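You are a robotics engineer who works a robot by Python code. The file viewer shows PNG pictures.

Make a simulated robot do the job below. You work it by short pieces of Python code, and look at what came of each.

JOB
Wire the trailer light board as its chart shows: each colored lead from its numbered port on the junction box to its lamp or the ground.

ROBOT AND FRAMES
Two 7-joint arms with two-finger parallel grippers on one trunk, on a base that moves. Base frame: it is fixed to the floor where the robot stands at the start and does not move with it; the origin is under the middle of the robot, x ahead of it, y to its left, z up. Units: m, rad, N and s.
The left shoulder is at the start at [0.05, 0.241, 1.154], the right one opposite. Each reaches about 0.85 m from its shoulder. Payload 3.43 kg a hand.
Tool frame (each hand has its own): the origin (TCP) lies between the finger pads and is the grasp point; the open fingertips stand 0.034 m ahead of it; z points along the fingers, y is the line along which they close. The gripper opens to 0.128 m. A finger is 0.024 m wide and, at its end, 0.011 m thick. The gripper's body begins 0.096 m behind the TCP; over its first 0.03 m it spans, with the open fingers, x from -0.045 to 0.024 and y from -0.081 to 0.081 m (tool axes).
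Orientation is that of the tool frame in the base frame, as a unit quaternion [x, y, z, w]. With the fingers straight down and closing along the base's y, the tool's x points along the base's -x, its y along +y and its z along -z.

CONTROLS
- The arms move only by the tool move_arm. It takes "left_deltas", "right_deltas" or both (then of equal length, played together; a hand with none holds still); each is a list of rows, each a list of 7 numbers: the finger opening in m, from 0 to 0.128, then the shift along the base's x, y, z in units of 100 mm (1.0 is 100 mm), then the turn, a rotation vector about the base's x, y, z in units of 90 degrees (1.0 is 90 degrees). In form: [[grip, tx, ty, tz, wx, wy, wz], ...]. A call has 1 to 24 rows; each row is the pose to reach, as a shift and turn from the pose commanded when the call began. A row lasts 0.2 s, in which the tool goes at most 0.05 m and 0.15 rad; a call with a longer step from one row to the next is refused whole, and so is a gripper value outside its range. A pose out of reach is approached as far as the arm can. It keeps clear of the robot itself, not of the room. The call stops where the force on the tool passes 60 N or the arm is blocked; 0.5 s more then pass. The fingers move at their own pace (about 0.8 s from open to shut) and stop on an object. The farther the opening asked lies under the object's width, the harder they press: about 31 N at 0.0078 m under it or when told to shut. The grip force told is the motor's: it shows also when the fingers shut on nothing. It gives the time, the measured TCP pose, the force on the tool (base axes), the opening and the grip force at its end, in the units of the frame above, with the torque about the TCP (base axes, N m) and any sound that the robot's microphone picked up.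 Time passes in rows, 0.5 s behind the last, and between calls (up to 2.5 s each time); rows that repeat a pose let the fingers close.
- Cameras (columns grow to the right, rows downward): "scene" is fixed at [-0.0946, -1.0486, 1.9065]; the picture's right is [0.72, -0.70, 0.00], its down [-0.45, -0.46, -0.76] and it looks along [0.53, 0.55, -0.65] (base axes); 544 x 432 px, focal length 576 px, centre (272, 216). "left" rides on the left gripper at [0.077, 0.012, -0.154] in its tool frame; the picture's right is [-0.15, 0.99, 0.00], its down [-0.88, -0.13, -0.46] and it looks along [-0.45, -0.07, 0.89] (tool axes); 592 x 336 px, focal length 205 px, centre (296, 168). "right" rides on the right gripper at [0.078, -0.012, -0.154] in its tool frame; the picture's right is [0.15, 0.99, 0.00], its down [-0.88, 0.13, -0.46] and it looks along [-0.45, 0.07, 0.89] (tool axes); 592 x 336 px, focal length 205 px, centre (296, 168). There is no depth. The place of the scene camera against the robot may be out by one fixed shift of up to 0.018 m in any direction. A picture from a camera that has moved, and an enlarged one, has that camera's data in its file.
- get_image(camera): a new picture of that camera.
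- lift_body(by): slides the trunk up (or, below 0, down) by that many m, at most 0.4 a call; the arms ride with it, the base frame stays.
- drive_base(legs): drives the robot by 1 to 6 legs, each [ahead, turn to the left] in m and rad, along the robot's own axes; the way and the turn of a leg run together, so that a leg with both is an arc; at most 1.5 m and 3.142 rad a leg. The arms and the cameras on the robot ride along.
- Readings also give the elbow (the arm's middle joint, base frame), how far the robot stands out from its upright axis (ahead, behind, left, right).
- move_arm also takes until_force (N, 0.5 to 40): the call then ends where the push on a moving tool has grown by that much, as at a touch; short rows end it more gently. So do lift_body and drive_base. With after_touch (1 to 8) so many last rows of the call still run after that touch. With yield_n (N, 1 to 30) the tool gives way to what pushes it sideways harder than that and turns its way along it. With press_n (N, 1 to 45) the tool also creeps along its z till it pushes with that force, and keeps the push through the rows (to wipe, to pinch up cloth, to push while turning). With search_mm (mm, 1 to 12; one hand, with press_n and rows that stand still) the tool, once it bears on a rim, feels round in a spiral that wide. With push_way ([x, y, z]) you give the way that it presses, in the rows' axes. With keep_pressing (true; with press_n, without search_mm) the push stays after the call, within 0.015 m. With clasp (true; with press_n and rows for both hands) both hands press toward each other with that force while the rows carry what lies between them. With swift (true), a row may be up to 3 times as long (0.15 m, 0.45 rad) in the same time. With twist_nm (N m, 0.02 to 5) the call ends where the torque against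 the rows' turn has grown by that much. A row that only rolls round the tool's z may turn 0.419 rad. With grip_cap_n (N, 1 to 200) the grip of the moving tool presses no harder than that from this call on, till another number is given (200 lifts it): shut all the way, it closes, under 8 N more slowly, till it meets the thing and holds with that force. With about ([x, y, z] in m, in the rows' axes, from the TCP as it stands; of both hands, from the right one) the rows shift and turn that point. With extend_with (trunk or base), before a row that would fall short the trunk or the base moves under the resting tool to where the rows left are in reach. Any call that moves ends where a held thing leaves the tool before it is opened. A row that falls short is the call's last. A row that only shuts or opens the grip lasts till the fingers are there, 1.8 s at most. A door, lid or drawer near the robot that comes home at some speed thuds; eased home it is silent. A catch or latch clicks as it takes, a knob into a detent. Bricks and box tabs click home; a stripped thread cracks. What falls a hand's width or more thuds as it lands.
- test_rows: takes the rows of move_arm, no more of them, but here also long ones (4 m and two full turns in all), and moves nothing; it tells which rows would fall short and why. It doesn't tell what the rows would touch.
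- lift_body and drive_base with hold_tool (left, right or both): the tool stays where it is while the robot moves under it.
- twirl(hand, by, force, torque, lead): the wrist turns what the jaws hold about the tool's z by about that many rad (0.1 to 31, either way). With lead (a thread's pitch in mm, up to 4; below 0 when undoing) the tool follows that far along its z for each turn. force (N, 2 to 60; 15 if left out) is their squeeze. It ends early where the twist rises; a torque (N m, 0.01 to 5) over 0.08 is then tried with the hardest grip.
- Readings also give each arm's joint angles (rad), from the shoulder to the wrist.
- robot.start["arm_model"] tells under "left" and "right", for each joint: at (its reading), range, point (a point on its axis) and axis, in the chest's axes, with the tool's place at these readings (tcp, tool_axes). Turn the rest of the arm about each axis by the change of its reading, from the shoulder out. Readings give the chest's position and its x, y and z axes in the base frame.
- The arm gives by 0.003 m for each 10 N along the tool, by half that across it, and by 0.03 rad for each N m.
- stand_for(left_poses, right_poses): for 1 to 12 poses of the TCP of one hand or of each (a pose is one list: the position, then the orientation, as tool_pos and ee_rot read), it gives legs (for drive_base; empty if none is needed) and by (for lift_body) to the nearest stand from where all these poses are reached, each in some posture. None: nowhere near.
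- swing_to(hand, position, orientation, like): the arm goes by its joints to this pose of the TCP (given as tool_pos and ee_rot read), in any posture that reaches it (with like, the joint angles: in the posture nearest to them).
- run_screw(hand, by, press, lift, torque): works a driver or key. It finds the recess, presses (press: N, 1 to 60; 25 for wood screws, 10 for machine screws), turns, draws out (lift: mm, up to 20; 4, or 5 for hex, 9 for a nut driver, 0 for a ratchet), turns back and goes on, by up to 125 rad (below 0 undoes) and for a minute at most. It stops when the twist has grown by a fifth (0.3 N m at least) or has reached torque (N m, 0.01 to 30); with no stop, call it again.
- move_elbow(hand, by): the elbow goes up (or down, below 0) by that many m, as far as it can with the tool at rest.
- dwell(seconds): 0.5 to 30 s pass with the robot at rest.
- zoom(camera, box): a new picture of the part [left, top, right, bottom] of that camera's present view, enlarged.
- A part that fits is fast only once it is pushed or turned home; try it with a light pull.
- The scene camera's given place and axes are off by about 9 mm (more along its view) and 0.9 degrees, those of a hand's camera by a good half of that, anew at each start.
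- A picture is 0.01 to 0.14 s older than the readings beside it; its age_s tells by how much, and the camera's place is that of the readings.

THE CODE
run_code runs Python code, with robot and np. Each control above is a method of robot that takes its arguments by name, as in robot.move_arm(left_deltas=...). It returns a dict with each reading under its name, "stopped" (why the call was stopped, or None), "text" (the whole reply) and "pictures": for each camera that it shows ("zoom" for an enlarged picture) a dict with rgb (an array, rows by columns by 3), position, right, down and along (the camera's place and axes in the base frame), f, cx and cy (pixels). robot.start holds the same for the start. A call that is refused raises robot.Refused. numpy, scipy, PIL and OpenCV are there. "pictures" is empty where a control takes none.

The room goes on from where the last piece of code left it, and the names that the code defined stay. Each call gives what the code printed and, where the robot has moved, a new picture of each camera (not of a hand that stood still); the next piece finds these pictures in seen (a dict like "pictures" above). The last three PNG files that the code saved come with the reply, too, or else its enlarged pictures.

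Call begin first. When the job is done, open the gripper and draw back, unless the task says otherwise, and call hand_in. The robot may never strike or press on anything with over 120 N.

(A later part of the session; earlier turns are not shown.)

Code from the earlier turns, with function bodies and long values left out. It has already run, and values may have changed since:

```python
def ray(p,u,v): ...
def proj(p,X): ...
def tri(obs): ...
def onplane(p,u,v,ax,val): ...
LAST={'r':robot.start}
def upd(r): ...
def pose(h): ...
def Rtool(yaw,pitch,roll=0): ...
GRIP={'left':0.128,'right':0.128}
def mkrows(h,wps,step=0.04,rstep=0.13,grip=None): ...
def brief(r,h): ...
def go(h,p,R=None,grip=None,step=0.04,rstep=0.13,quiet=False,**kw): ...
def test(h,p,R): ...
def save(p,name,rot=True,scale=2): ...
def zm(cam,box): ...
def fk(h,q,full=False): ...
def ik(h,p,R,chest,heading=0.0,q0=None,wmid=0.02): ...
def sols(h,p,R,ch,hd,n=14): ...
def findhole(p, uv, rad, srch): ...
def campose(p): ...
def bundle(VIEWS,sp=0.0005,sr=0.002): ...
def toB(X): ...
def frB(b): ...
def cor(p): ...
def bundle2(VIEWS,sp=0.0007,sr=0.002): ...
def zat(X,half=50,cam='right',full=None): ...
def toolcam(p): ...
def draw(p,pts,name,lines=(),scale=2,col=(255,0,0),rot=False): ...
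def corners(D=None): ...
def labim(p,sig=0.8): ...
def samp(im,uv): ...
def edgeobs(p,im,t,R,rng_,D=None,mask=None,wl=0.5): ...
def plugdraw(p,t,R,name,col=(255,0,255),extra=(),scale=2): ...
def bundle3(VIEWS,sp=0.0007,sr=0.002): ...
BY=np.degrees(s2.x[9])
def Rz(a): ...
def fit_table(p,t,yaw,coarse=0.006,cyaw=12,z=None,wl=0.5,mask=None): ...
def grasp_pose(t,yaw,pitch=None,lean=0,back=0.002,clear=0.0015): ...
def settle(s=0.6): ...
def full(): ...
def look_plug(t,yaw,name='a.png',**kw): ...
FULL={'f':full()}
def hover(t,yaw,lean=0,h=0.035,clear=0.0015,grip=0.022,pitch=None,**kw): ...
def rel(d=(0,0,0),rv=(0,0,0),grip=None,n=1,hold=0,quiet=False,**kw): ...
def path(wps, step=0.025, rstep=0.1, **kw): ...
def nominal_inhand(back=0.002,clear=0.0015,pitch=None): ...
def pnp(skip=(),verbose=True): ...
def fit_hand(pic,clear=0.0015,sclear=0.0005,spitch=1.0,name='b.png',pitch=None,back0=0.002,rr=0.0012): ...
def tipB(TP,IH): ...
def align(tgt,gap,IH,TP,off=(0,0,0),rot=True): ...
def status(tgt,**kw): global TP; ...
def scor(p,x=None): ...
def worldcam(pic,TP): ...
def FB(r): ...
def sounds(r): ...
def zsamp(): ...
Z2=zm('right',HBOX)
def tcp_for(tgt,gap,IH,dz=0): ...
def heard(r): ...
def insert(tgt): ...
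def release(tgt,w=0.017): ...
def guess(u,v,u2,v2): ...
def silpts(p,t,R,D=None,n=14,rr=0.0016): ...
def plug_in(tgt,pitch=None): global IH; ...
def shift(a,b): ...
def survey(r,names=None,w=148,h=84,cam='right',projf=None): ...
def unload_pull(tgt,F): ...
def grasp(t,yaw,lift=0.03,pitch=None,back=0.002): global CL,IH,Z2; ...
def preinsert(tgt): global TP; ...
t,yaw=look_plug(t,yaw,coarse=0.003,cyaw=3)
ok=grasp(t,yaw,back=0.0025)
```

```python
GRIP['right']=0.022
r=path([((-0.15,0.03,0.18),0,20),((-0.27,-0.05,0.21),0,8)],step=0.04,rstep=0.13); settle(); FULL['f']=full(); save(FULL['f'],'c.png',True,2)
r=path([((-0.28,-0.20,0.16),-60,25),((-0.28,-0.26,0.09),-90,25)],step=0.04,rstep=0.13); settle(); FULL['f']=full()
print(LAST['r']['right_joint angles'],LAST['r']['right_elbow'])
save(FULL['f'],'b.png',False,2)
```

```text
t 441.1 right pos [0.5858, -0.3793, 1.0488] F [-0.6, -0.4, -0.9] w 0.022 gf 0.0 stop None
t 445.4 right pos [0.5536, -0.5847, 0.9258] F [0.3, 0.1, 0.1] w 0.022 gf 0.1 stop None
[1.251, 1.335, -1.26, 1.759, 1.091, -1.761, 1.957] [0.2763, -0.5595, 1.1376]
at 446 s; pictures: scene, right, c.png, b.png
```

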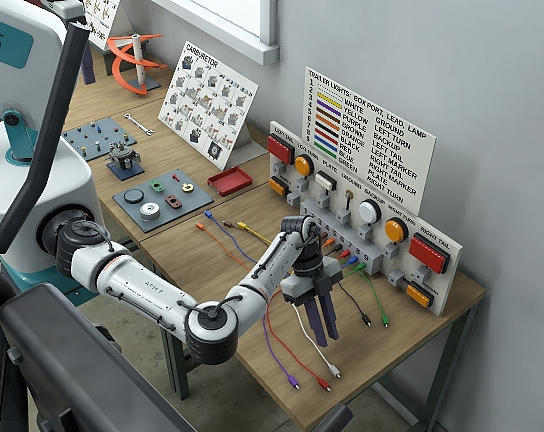

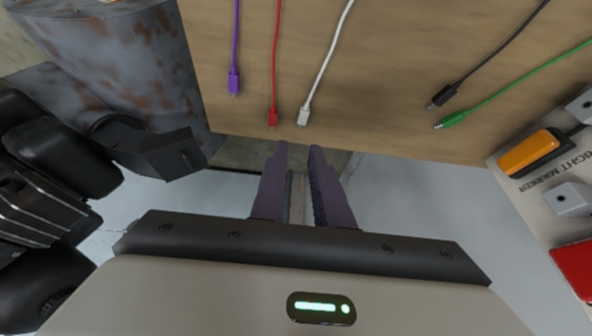

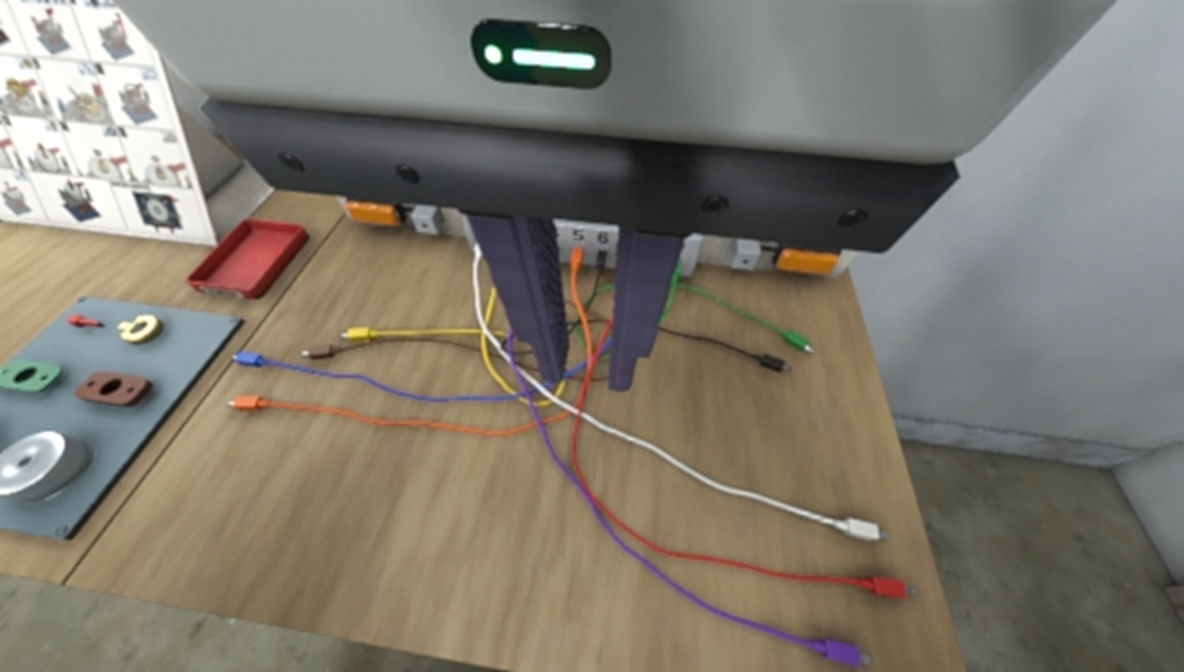

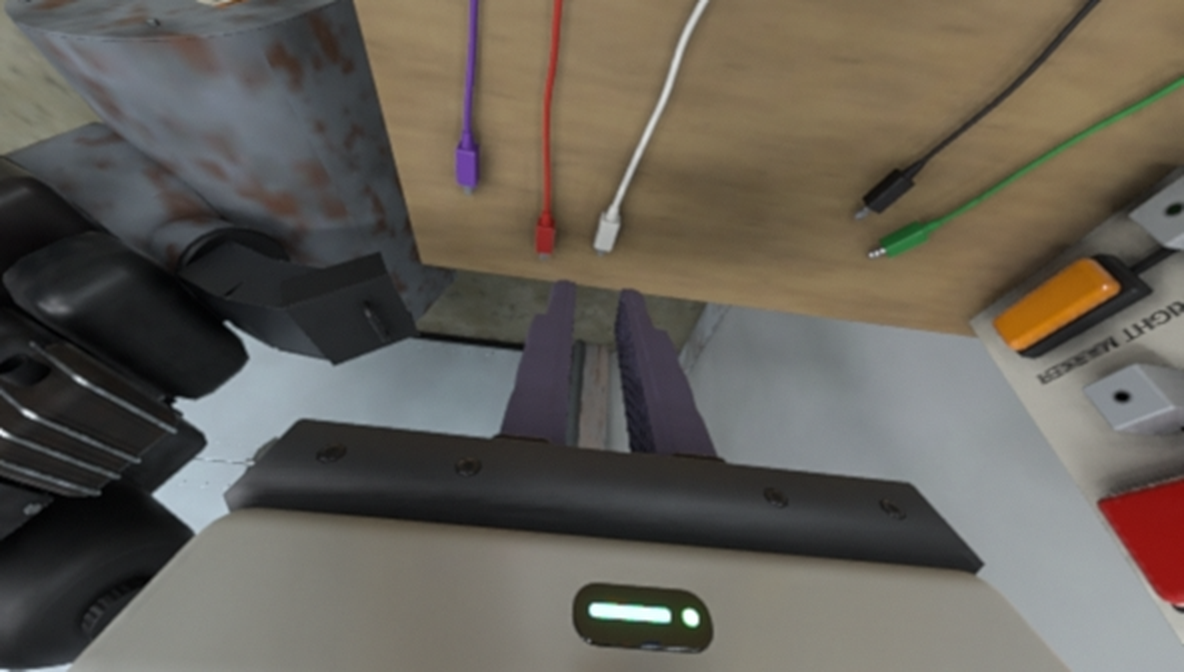

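```python
E=worldcam(FULL['f'],(np.array([0.6635,-0.6078,0.9463]),Rtool(BY-90,25)))
for a,b in (((180,325),(250,355)),((115,375),(178,402)),((305,228),(381,254)),((128,412),(206,440))):
    print(tri([(E,a[0]/2,a[1]/2),(FULL['f'],b[0]/2,b[1]/2)]))
t,yaw=guess(305,108,302,125)
t,yaw=look_plug(t,yaw,wl=1.0)
hover(t,yaw)
t,yaw=look_plug(t,yaw,coarse=0.003,cyaw=3,wl=1.0)
print(LAST['r']['right_joint angles'],LAST['r']['right_elbow'])
```

```text
(array([ 0.042 , -0.9496,  0.7074]), [array([-1.8,  1.9]), array([ 1.6, -2. ])])
(array([-0.1251, -1.0528,  0.7402]), [array([-2.1,  1.8]), array([ 1.9, -1.9])])
(array([ 0.2359, -0.8425,  0.5963]), [array([-0.2,  0.6]), array([ 0.2, -0.6])])
(array([ 0.0146, -0.9962,  0.8254]), [array([-1.3,  1.3]), array([ 1.1, -1.3])])
plug [-273.155  -308.1125  -31.7623] yawB -95.1 err 0.23
t 446.8 right pos [0.5606, -0.6081, 0.8733] F [0.2, -1.1, 0.2] w 0.022 gf 0.1 stop None
plug [-272.703  -308.3529  -31.7623] yawB -95.0 err 0.21
[1.208, 1.293, -1.354, 1.611, 1.068, -1.621, 2.007] [0.2831, -0.5554, 1.1278]
at 447 s; pictures: scene, right, a.png
```

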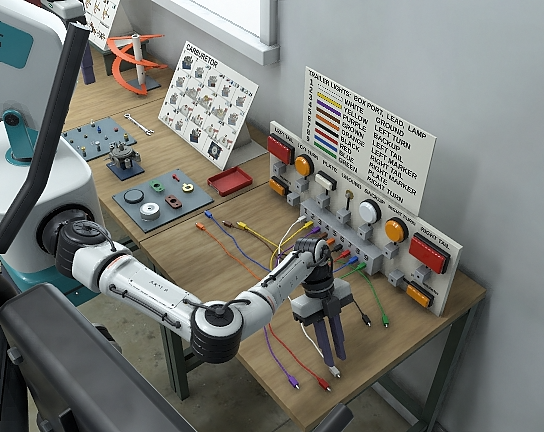

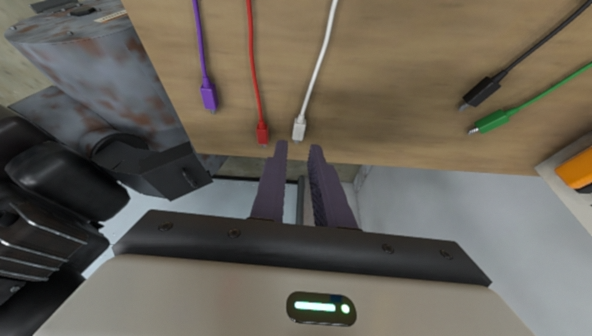

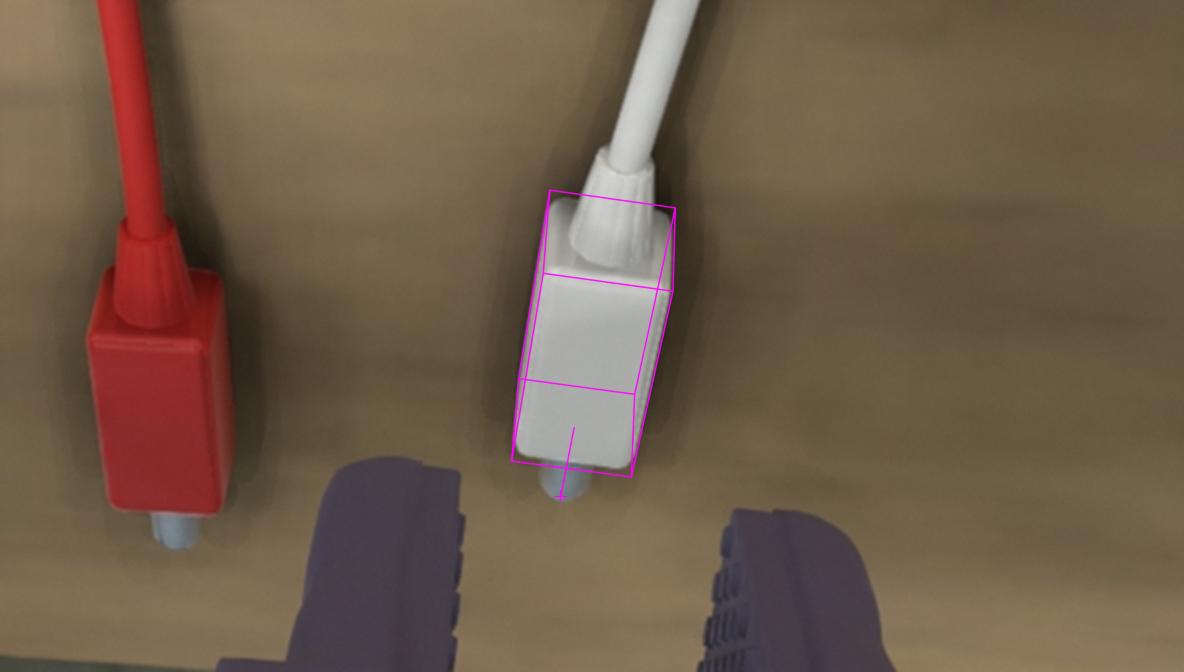

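```python
ok=grasp(t,yaw,back=0.002); print(ok)
if ok:
    r=path([((-0.25,-0.20,0.11),-80,25),((-0.19,-0.09,0.17),-40,25),((-0.11,0.0,0.16),0,25),((-0.07,0.0,0.14),0,25)]); settle()
    save(full(),'c.png',True,2)
```

```text
touch 4 [ 0.1 -0.   2. ] [ 0.8141 -1.475 ]
shift 3.6 clear 0.84 [-0.2  0.2  0. ]
t 456.6 right pos [0.5613, -0.609, 0.8664] F [-0.2, -0.1, -0.4] w 0.0109 gf 30.7 stop None
inhand back 0.8 clear 0.8 dpitch -0.0 res [-0.5 -0.5 -0.5 -0.7 -0.7 -0.3 -0.5 -0.9 -0.9 -0.5 -0.1]
True
t 462.5 right pos [0.791, -0.3509, 0.9773] F [0.7, 0.3, 0.6] w 0.0109 gf 31.0 stop None
at 463 s; pictures: scene, right, b.png, c.png
```

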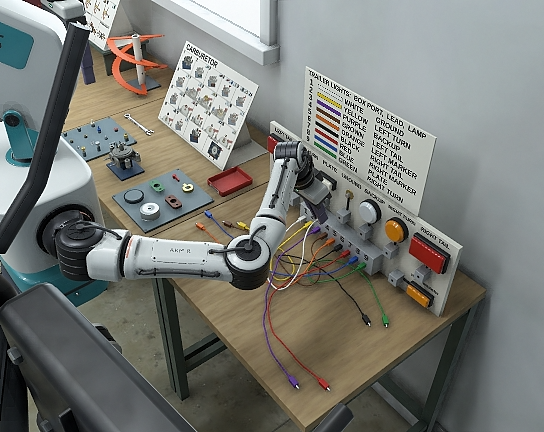

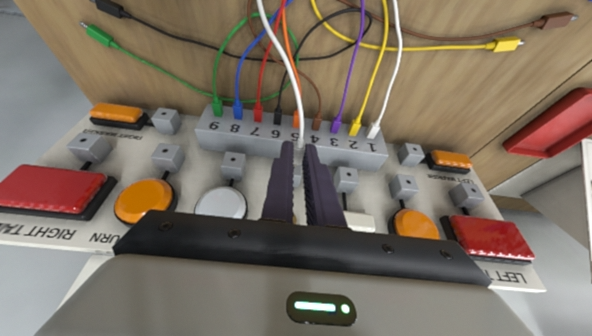

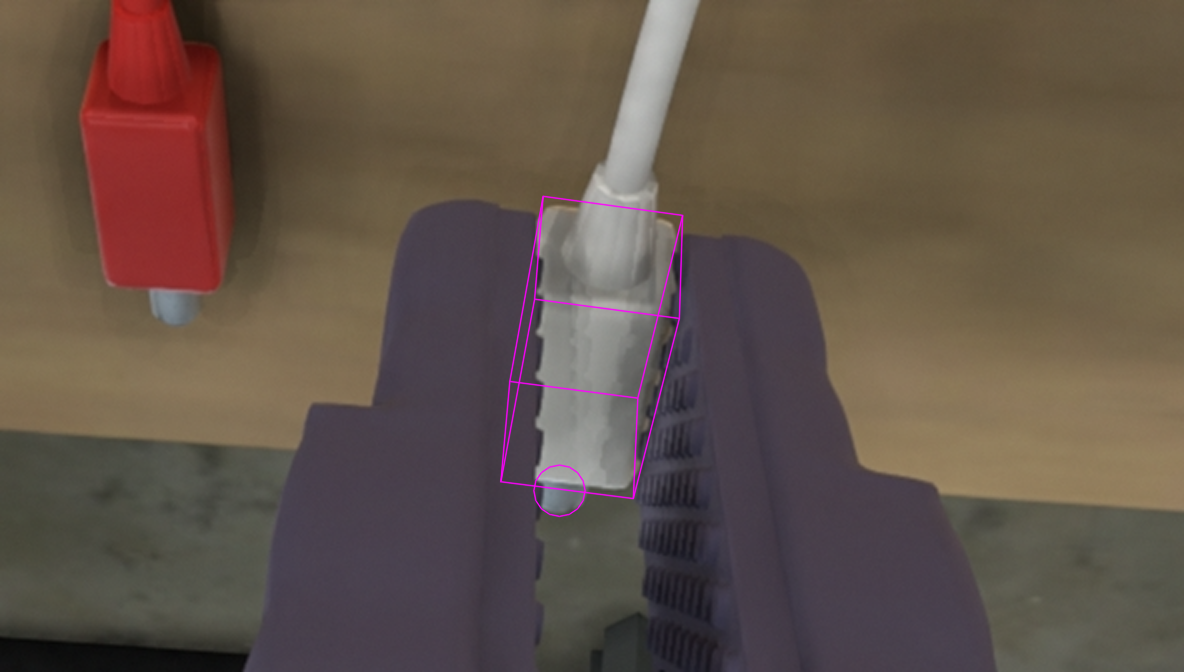

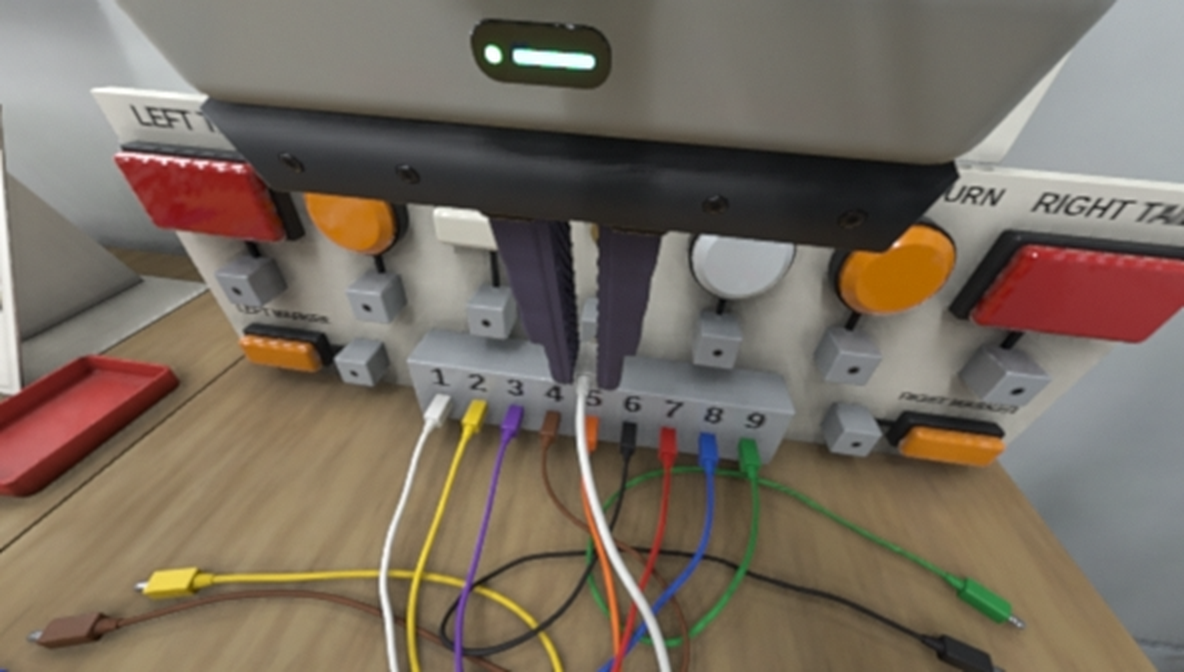

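```python
print(plug_in('GROUND'))
```

```text
pnp ['RM', 'RTURN', 'BACKUP', 'LM', 'PLATE', 'LTURN'] d [-0.0708  0.9038 -0.1205 -1.3997 -0.6596  0.4948] sd [0.0698 0.0633 0.046 ] maxres 0.42715303755056183
tip-hole mm [-13.65  -0.66  22.13] rot deg [-0.16 -0.17 -0.  ]
t 465.6 right pos [0.8317, -0.3556, 0.9442] F [0.5, -0.7, -0.3] w 0.0109 gf 31.4 stop None
pnp ['RM', 'RTURN', 'LM', 'PLATE', 'LTURN'] d [-0.1414  0.5469 -0.2885 -0.8414 -0.3227 -0.3285] sd [0.0575 0.078  0.0401] maxres 0.6413975855823484
tip-hole mm [-5.96  0.06  0.94] rot deg [-0.14 -0.04 -0.05]
inhand back 0.7 clear 0.8 dpitch -0.0 res [-0.5 -0.7 -0.3 -0.7 -0.5 -0.1 -0.5 -0.7 -1.1 -0.5  0.3]
t 467.0 right pos [0.8372, -0.3568, 0.9436] F [-0.1, -0.1, 1.0] w 0.0109 gf 31.1 stop None
(0.0, (0.2, -0.3, 0.2))
(1.5, (-0.9, 0.9, 0.4))
(3.0, (-2.4, 0.3, 0.6))
(4.5, (-4.1, -0.2, 0.4))
(6.0, (-4.8, -0.6, 0.2))
(7.5, (-7.0, 0.4, 0.6))
(9.0, (-9.5, 0.4, 0.9))
(10.5, (-11.1, -0.3, 2.8))
(12.0, (-8.3, -0.1, 0.7), 'heard: snap')
(13.5, (-10.5, 0.0, 0.8))
(15.0, (-12.1, -0.1, 1.2))
snap True
[-2.7  0.6 -0.7] []
[-0.8 -0.1 -0.6] []
[ 3.1  1.  -0.7] []
pnp ['RM', 'RTURN', 'LM', 'PLATE', 'LTURN'] d [-0.1768 -0.3782 -0.666  -0.8641 -1.1016  0.4788] sd [0.0525 0.0696 0.0316] maxres 0.6860237815331516
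tip-hole mm [10.28  0.16  0.07] rot deg [ 0.21  0.16 -0.04]
open [ 1.1  0.1 -0.3] 0.0166 []
t 483.5 right pos [0.8028, -0.3517, 1.0237] F [0.2, -0.2, 0.9] w 0.0166 gf 0.0 stop None
[]
True
at 484 s; pictures: scene, right, b.png, a.png, c.png
```

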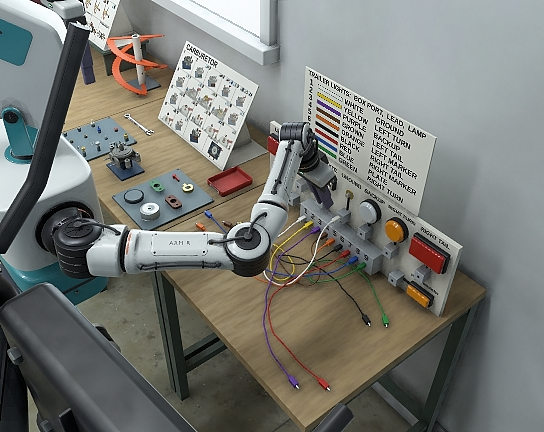

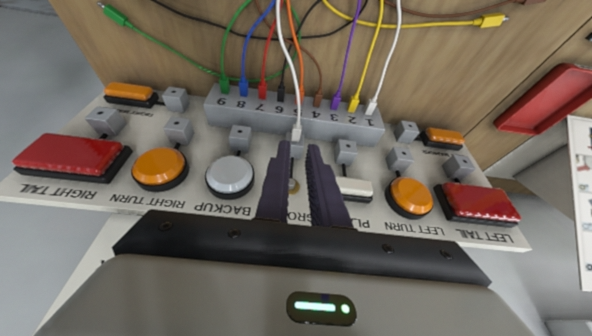

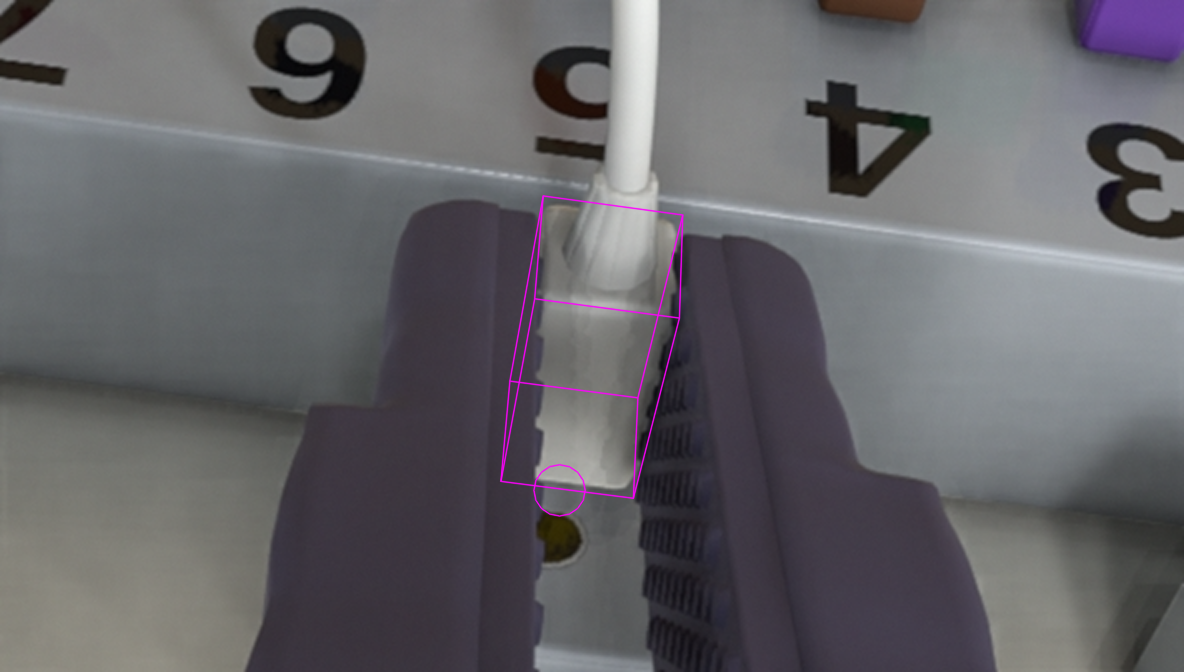

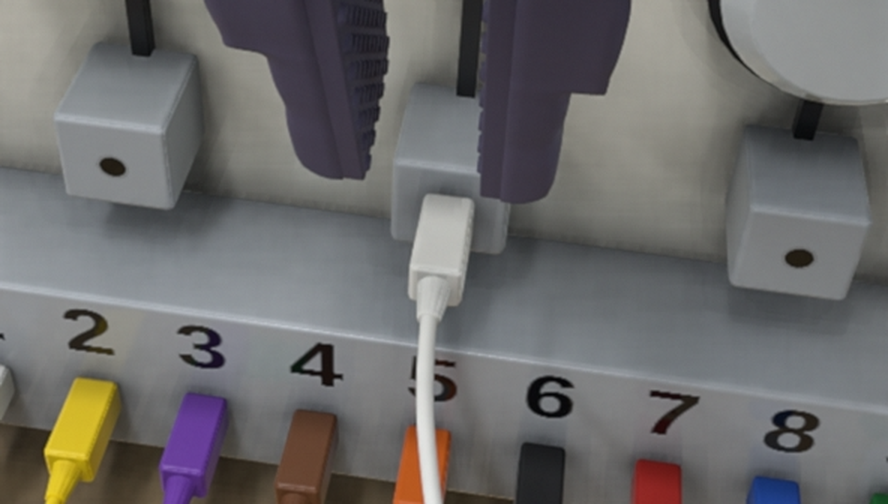

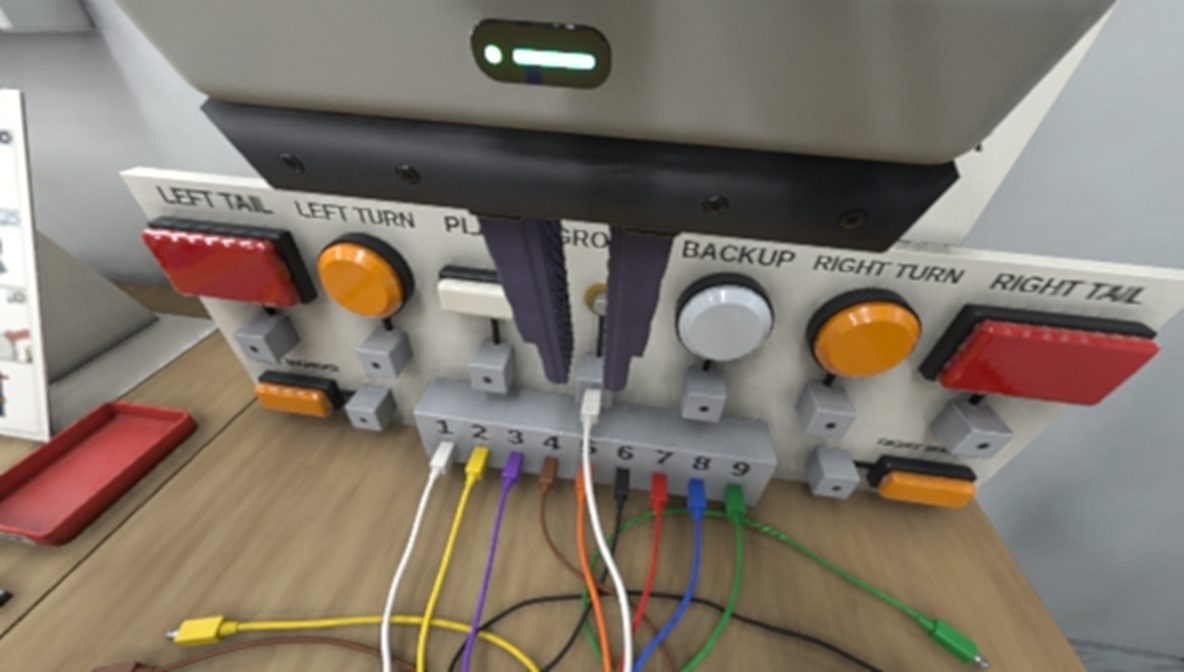

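```python
GRIP['right']=0.022
r=path([((-0.16,-0.06,0.20),-10,25),((-0.31,-0.18,0.16),-65,25),((-0.34,-0.23,0.09),-92,25)],step=0.04,rstep=0.13); settle(); FULL['f']=full()
print(LAST['r']['right_joint angles'],LAST['r']['right_elbow'])
def findcolor(p,rgbname,near,rad=0.04):
    pass
save(FULL['f'],'b.png',False,2)
t,yaw=look_plug(frB([-0.347,-0.255,-0.03]),BY-92,coarse=0.014)
```

```text
t 488.0 right pos [0.4973, -0.5492, 0.9272] F [0.2, -0.2, -0.7] w 0.0222 gf 0.2 stop None
[1.216, 1.473, -1.278, 2.028, 1.152, -1.775, 2.138] [0.2304, -0.5646, 1.1559]
plug [-360.2097 -242.4184  -31.7623] yawB -98.2 err 0.58
at 489 s; pictures: scene, right, b.png, a.png
```

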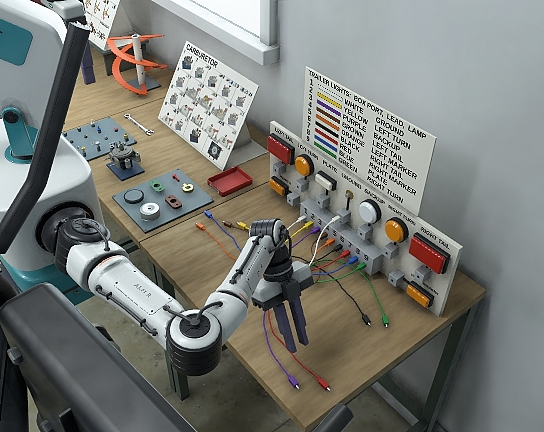

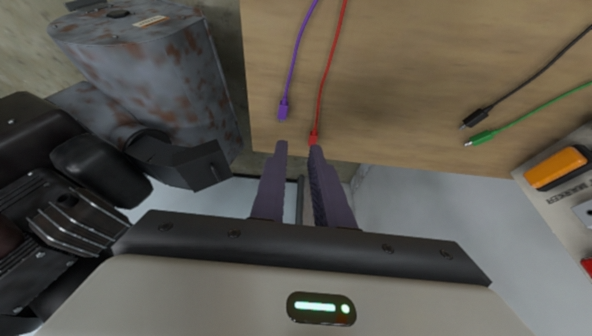

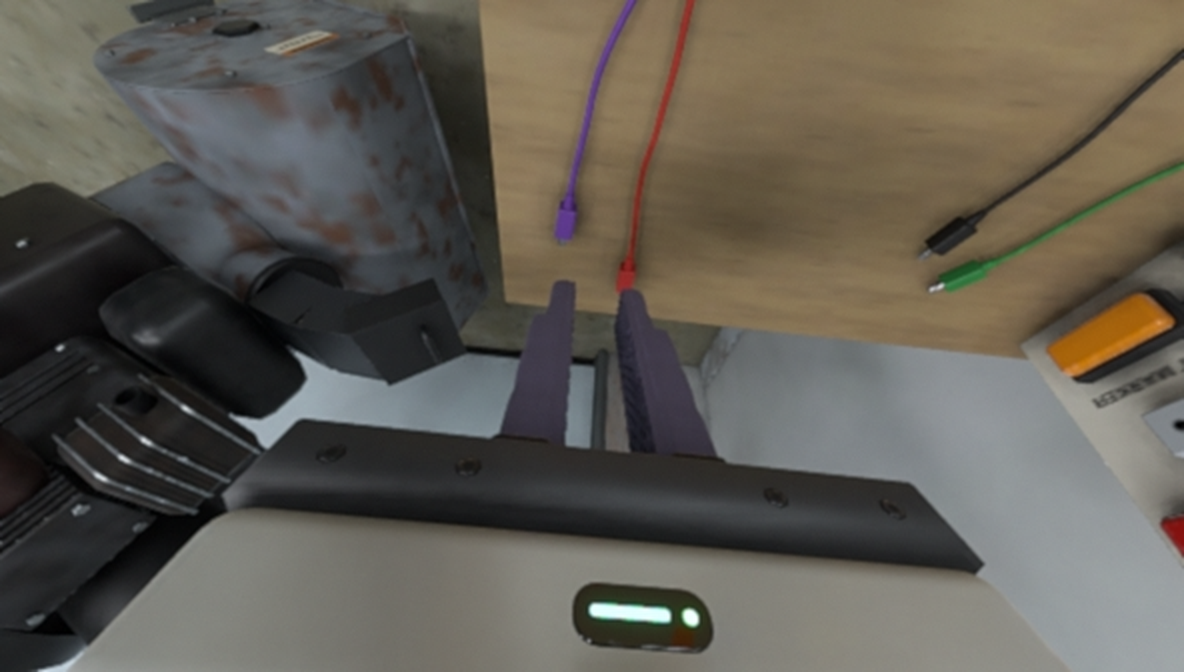

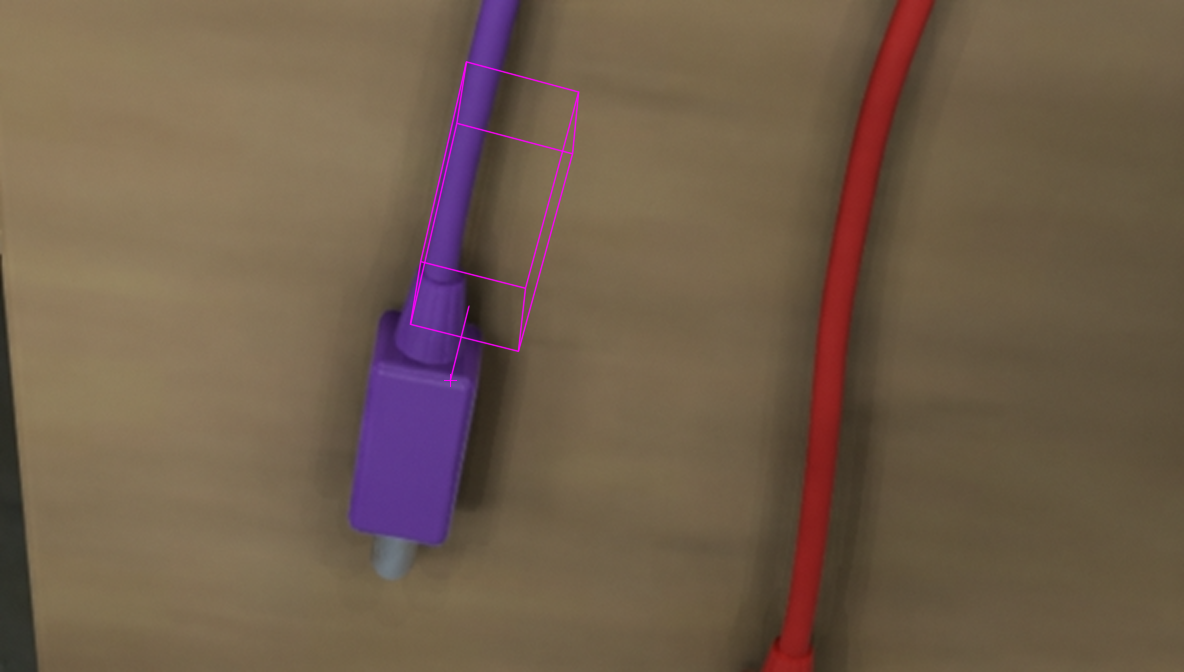

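```python
t,yaw=guess(284,102,282,119)
t,yaw=look_plug(t,yaw)
hover(t,yaw)
t,yaw=look_plug(t,yaw,coarse=0.003,cyaw=3)
print(LAST['r']['right_joint angles'],LAST['r']['right_elbow'])
```

```text
plug [-366.3727 -271.3635  -31.7623] yawB -95.1 err 0.23
t 489.5 right pos [0.4723, -0.5609, 0.872] F [0.4, 0.0, 0.1] w 0.0222 gf 0.0 stop None
plug [-364.5097 -271.2648  -31.7623] yawB -94.7 err 0.12
[1.094, 1.525, -1.354, 2.037, 1.079, -1.614, 2.232] [0.2154, -0.5652, 1.1569]
at 490 s; pictures: scene, right, a.png
```

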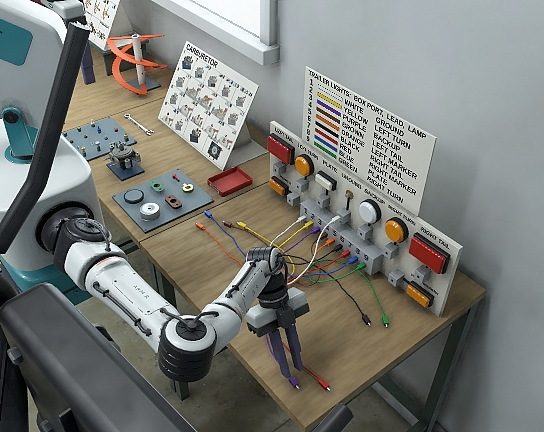

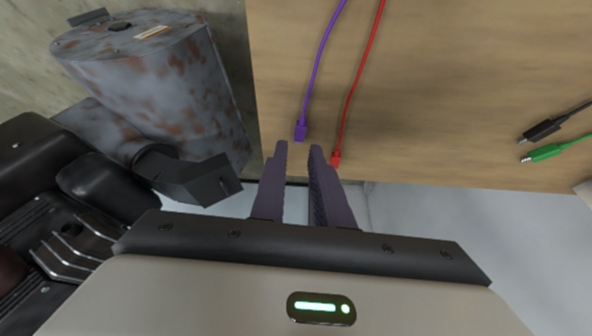

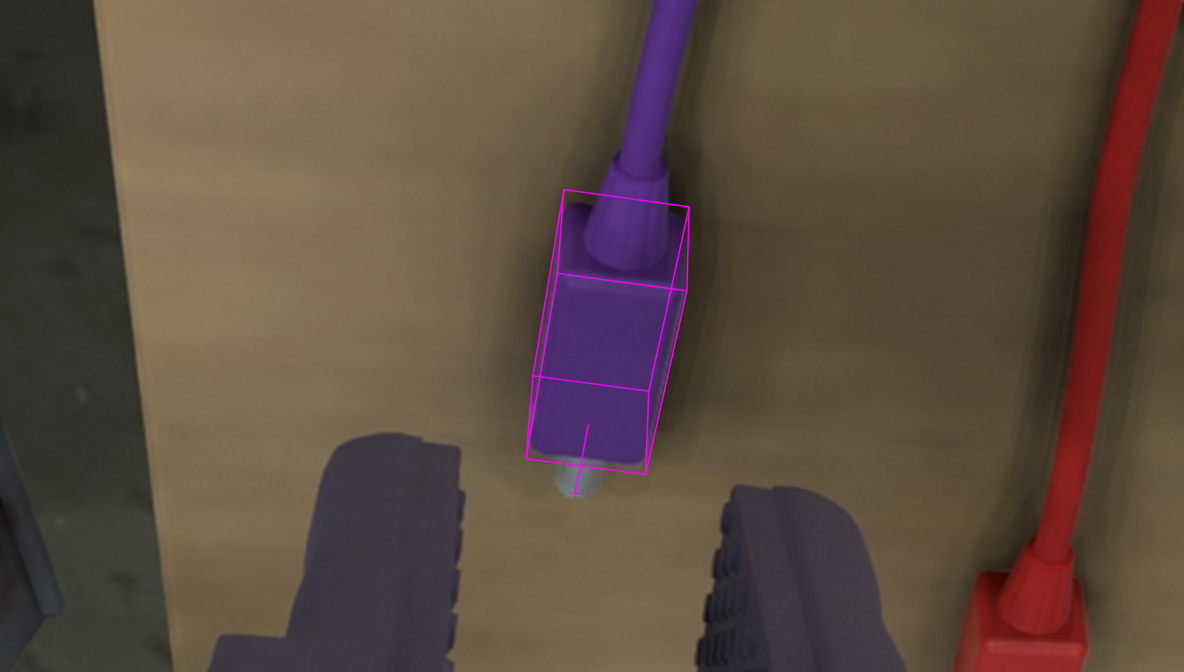

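```python
ok=grasp(t,yaw,back=0.003); print(ok)
if ok:
    r=path([((-0.30,-0.20,0.11),-80,25),((-0.20,-0.13,0.17),-40,25),((-0.11,-0.082,0.16),0,25),((-0.07,-0.082,0.14),0,25)]); settle()
    save(full(),'c.png',True,2)
```

```text
touch 6 [-0.  -0.1  2.6] [-0.2859  0.3544]
shift -0.3 clear 0.0 [ 0.  -0.3  0.6]
t 501.1 right pos [0.473, -0.5592, 0.8661] F [0.0, 0.9, -1.2] w 0.0108 gf 30.9 stop None
inhand back 3.4 clear 0.0 dpitch 0.0 res [0.9 0.5 0.5 0.7 0.7 1.1 0.7 0.5 0.7 0.9 1.3]
True
t 507.3 right pos [0.7827, -0.432, 0.9768] F [0.8, -0.6, -0.5] w 0.0108 gf 30.8 stop None
at 508 s; pictures: scene, right, b.png, c.png
```

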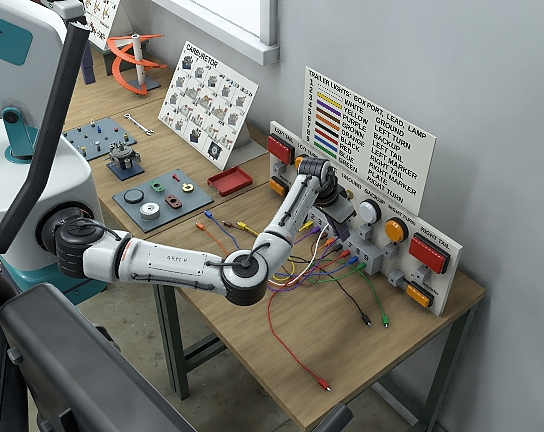

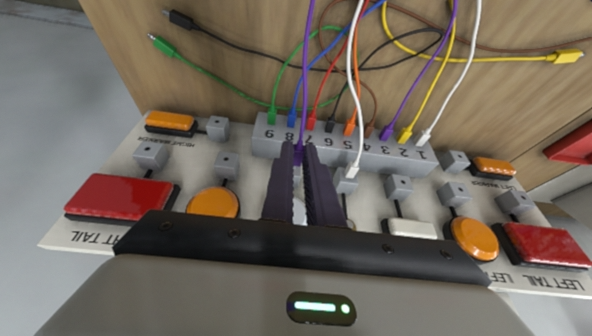

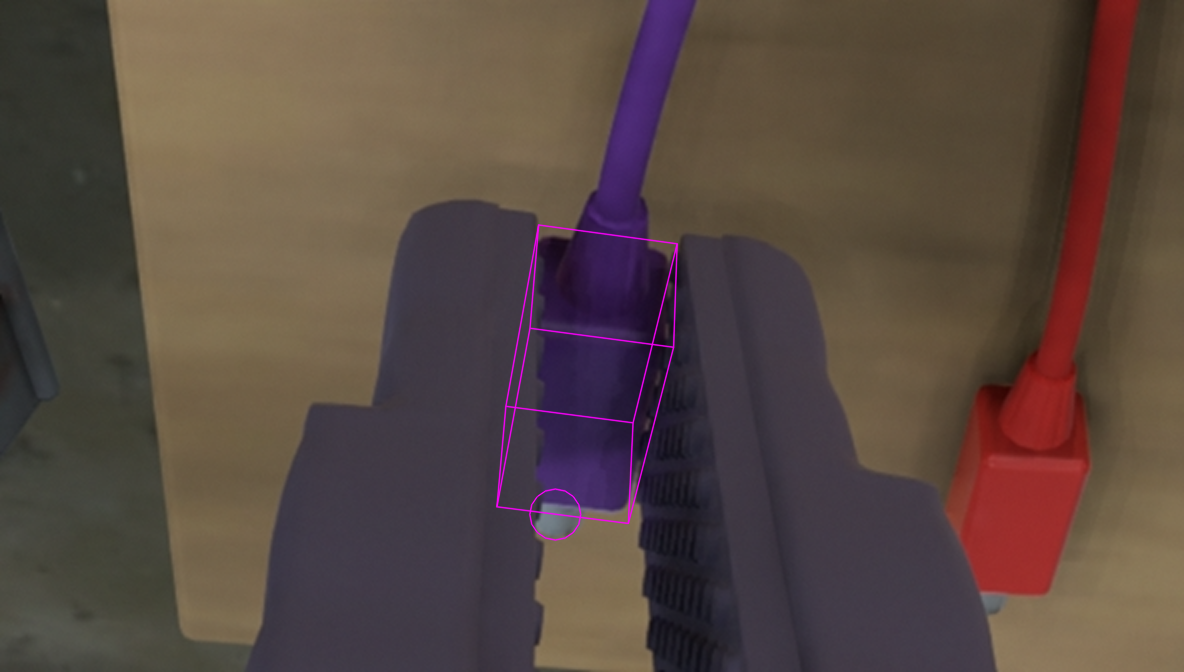

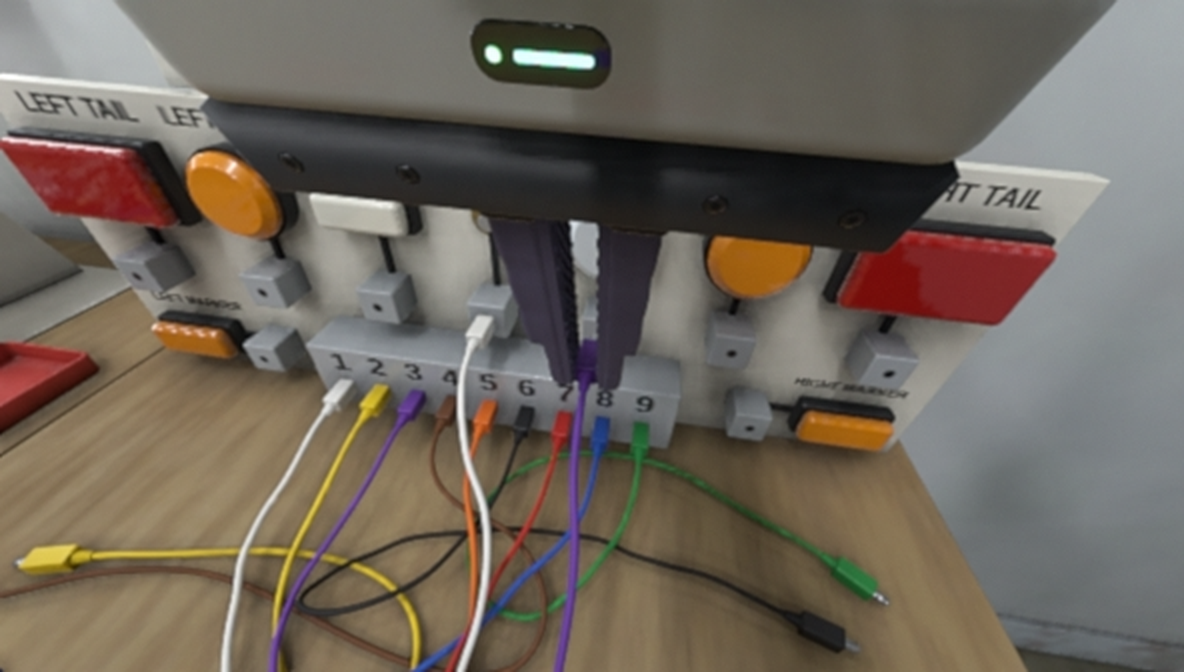

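```python
CL=0.0005; IH=fit_hand(Z2,clear=CL,sclear=0.00005,spitch=0.1,name=None,rr=0.0017,back0=0.003)
print(plug_in('BACKUP'))
```

```text
inhand back 3.9 clear 0.5 dpitch 0.0 res [0.7 0.5 0.1 0.5 0.3 0.7 0.4 0.2 0.4 0.4 1. ]
pnp ['RM', 'RTAIL', 'PLATE', 'LTURN'] d [ 0.2275  0.5592  0.0426 -1.8443  0.3521 -0.2867] sd [0.0742 0.126  0.0707] maxres 0.38518946140819743
tip-hole mm [-14.69   1.32  21.31] rot deg [-0.23  0.15  0.06]
t 510.5 right pos [0.8202, -0.4373, 0.9433] F [0.3, -0.1, -0.2] w 0.0108 gf 31.1 stop None
pnp ['RM', 'RTAIL', 'PLATE', 'LTURN'] d [-0.3579  0.8943 -0.4586  0.2891 -0.6878  1.4263] sd [0.0526 0.0991 0.0608] maxres 0.5751518780629933
tip-hole mm [-5.46 -0.13  0.21] rot deg [ 0.18 -0.1  -0.01]
inhand back 3.8 clear 0.5 dpitch 0.0 res [0.5 0.5 0.9 0.7 0.7 1.1 0.7 0.5 0.7 0.7 1.1]
t 511.9 right pos [0.8225, -0.4381, 0.943] F [0.7, -0.2, 0.2] w 0.0108 gf 31.0 stop None
(0.0, (0.1, -0.1, -0.4))
(1.5, (-0.5, 0.3, -1.4))
(3.0, (-2.5, 0.2, -1.0))
(4.5, (-3.9, 0.7, -0.2))
(6.0, (-4.5, 0.5, -0.1))
(7.5, (-6.7, 1.9, -0.2))
(9.0, (-8.0, 1.1, 0.3))
(10.5, (-9.9, 1.0, 0.5))
(12.0, (-7.9, 0.2, -0.4))
(13.5, (-8.2, 0.6, -0.2), 'heard: snap')
(15.0, (-11.5, 1.0, 0.3))
(16.5, (-14.8, 1.6, 0.6))
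snap True
[-2.7 -0.5 -0.8] []
[ 1.3 -1.6 -0.6] []
[ 1.8 -1.9 -0.2] []
[ 5.1 -1.8 -0.8] []
pnp ['RM', 'RTAIL', 'PLATE'] d [-0.9059  1.2819 -0.5914 -0.7077 -2.3765  0.6862] sd [0.063  0.1664 0.05  ] maxres 0.3512373231884247
tip-hole mm [10.13  0.04  0.18] rot deg [-0.1  -0.46  0.01]
open [ 0.9 -1.1 -0.1] 0.0168 []
t 530.5 right pos [0.7894, -0.4336, 1.0217] F [0.1, 1.3, 0.1] w 0.0168 gf 0.1 stop None
[]
True
at 530 s; pictures: scene, right, b.png, a.png, c.png
```

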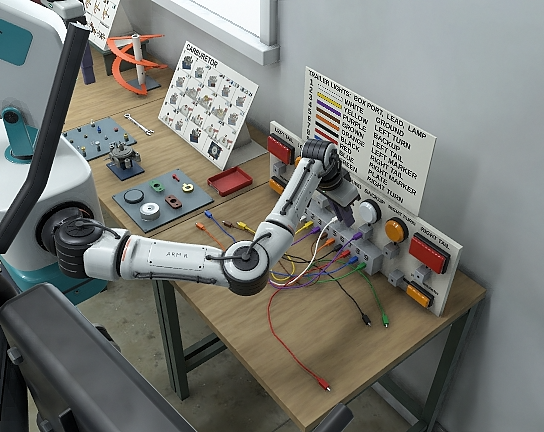

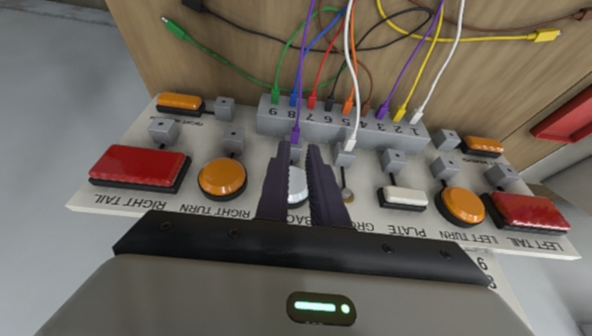

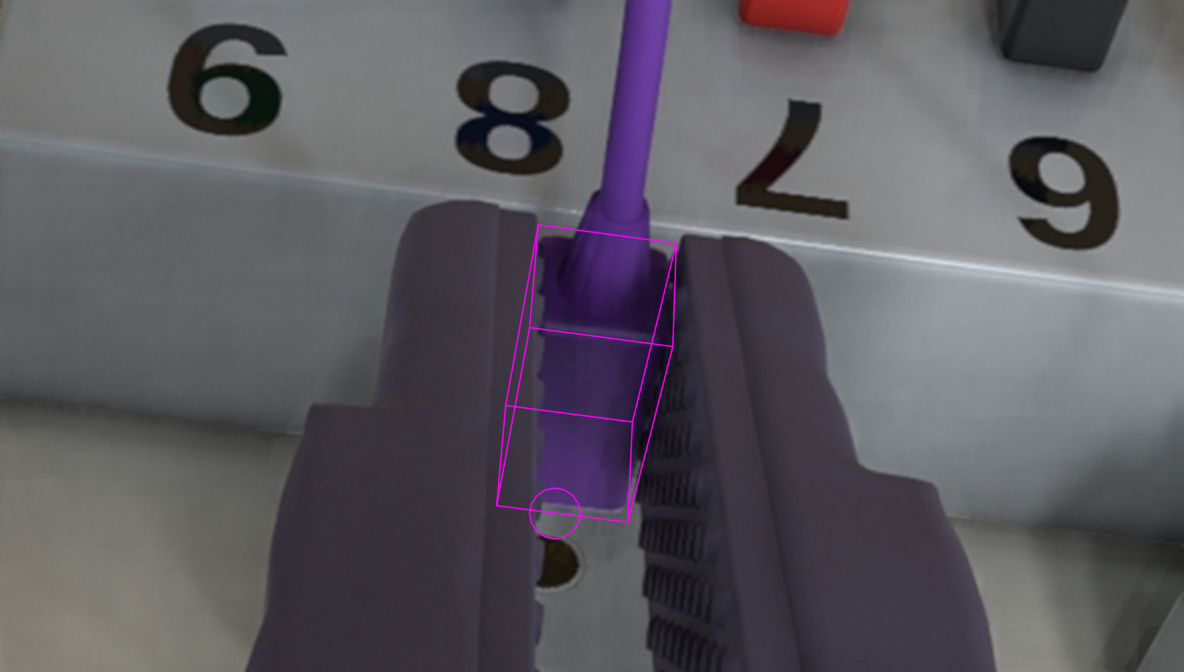

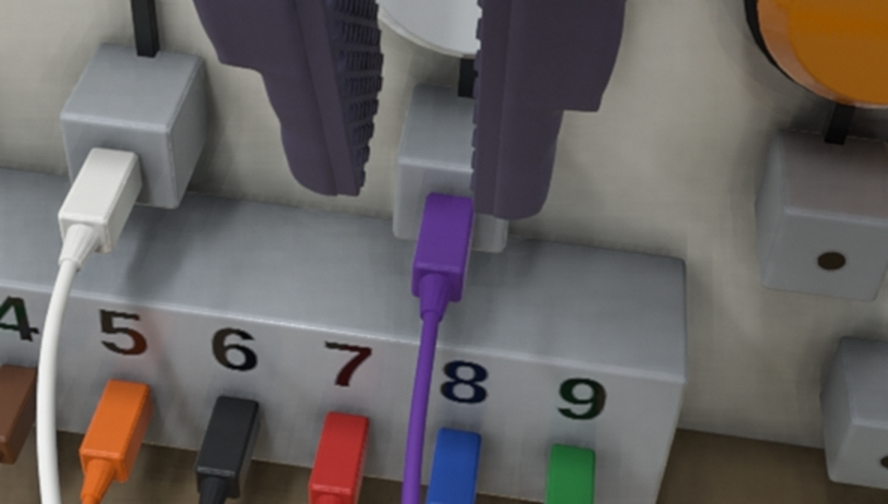

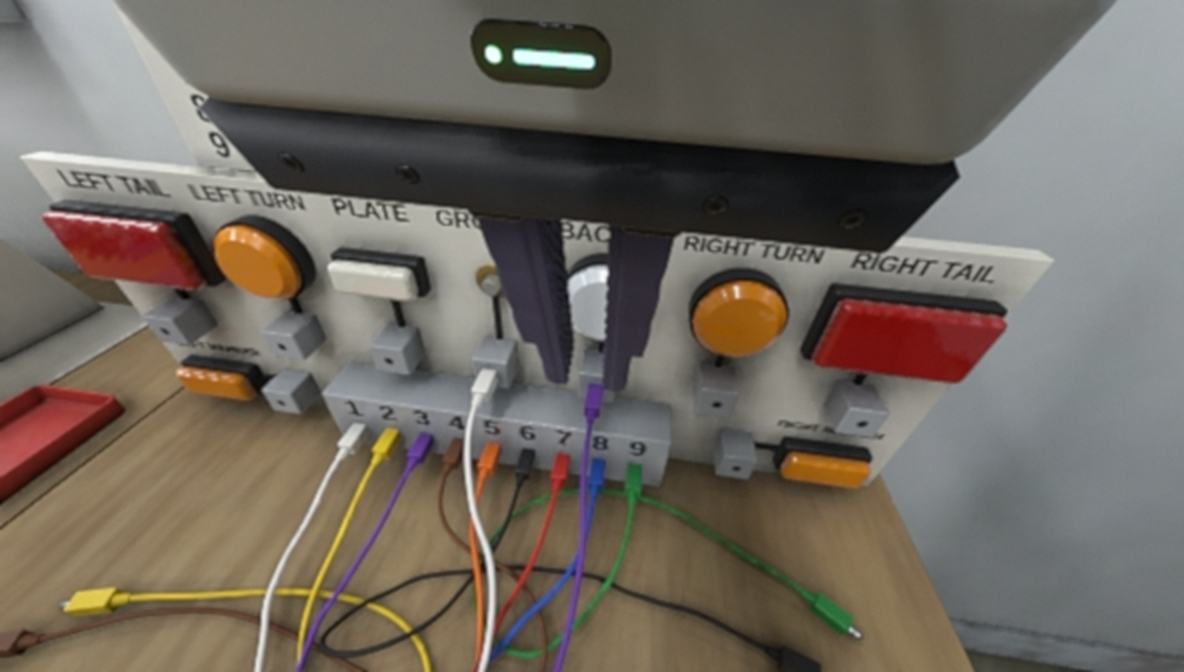

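```python
GRIP['right']=0.022
r=path([((-0.20,-0.03,0.22),0,20),((-0.27,0.03,0.22),0,8)],step=0.04,rstep=0.13); settle(); FULL['f']=full(); save(FULL['f'],'c.png',True,2)
r=path([((-0.21,0.22,0.19),60,25),((-0.19,0.30,0.10),90,25)],step=0.04,rstep=0.13); settle(); FULL['f']=full()
save(FULL['f'],'b.png',False,2)
```

```text
t 532.8 right pos [0.5968, -0.299, 1.0585] F [0.5, -0.8, 0.0] w 0.022 gf 0.0 stop None
t 537.0 right pos [0.707, -0.0396, 0.9375] F [0.2, 0.0, -0.7] w 0.022 gf 0.0 stop None
at 538 s; pictures: scene, right, c.png, b.png
```

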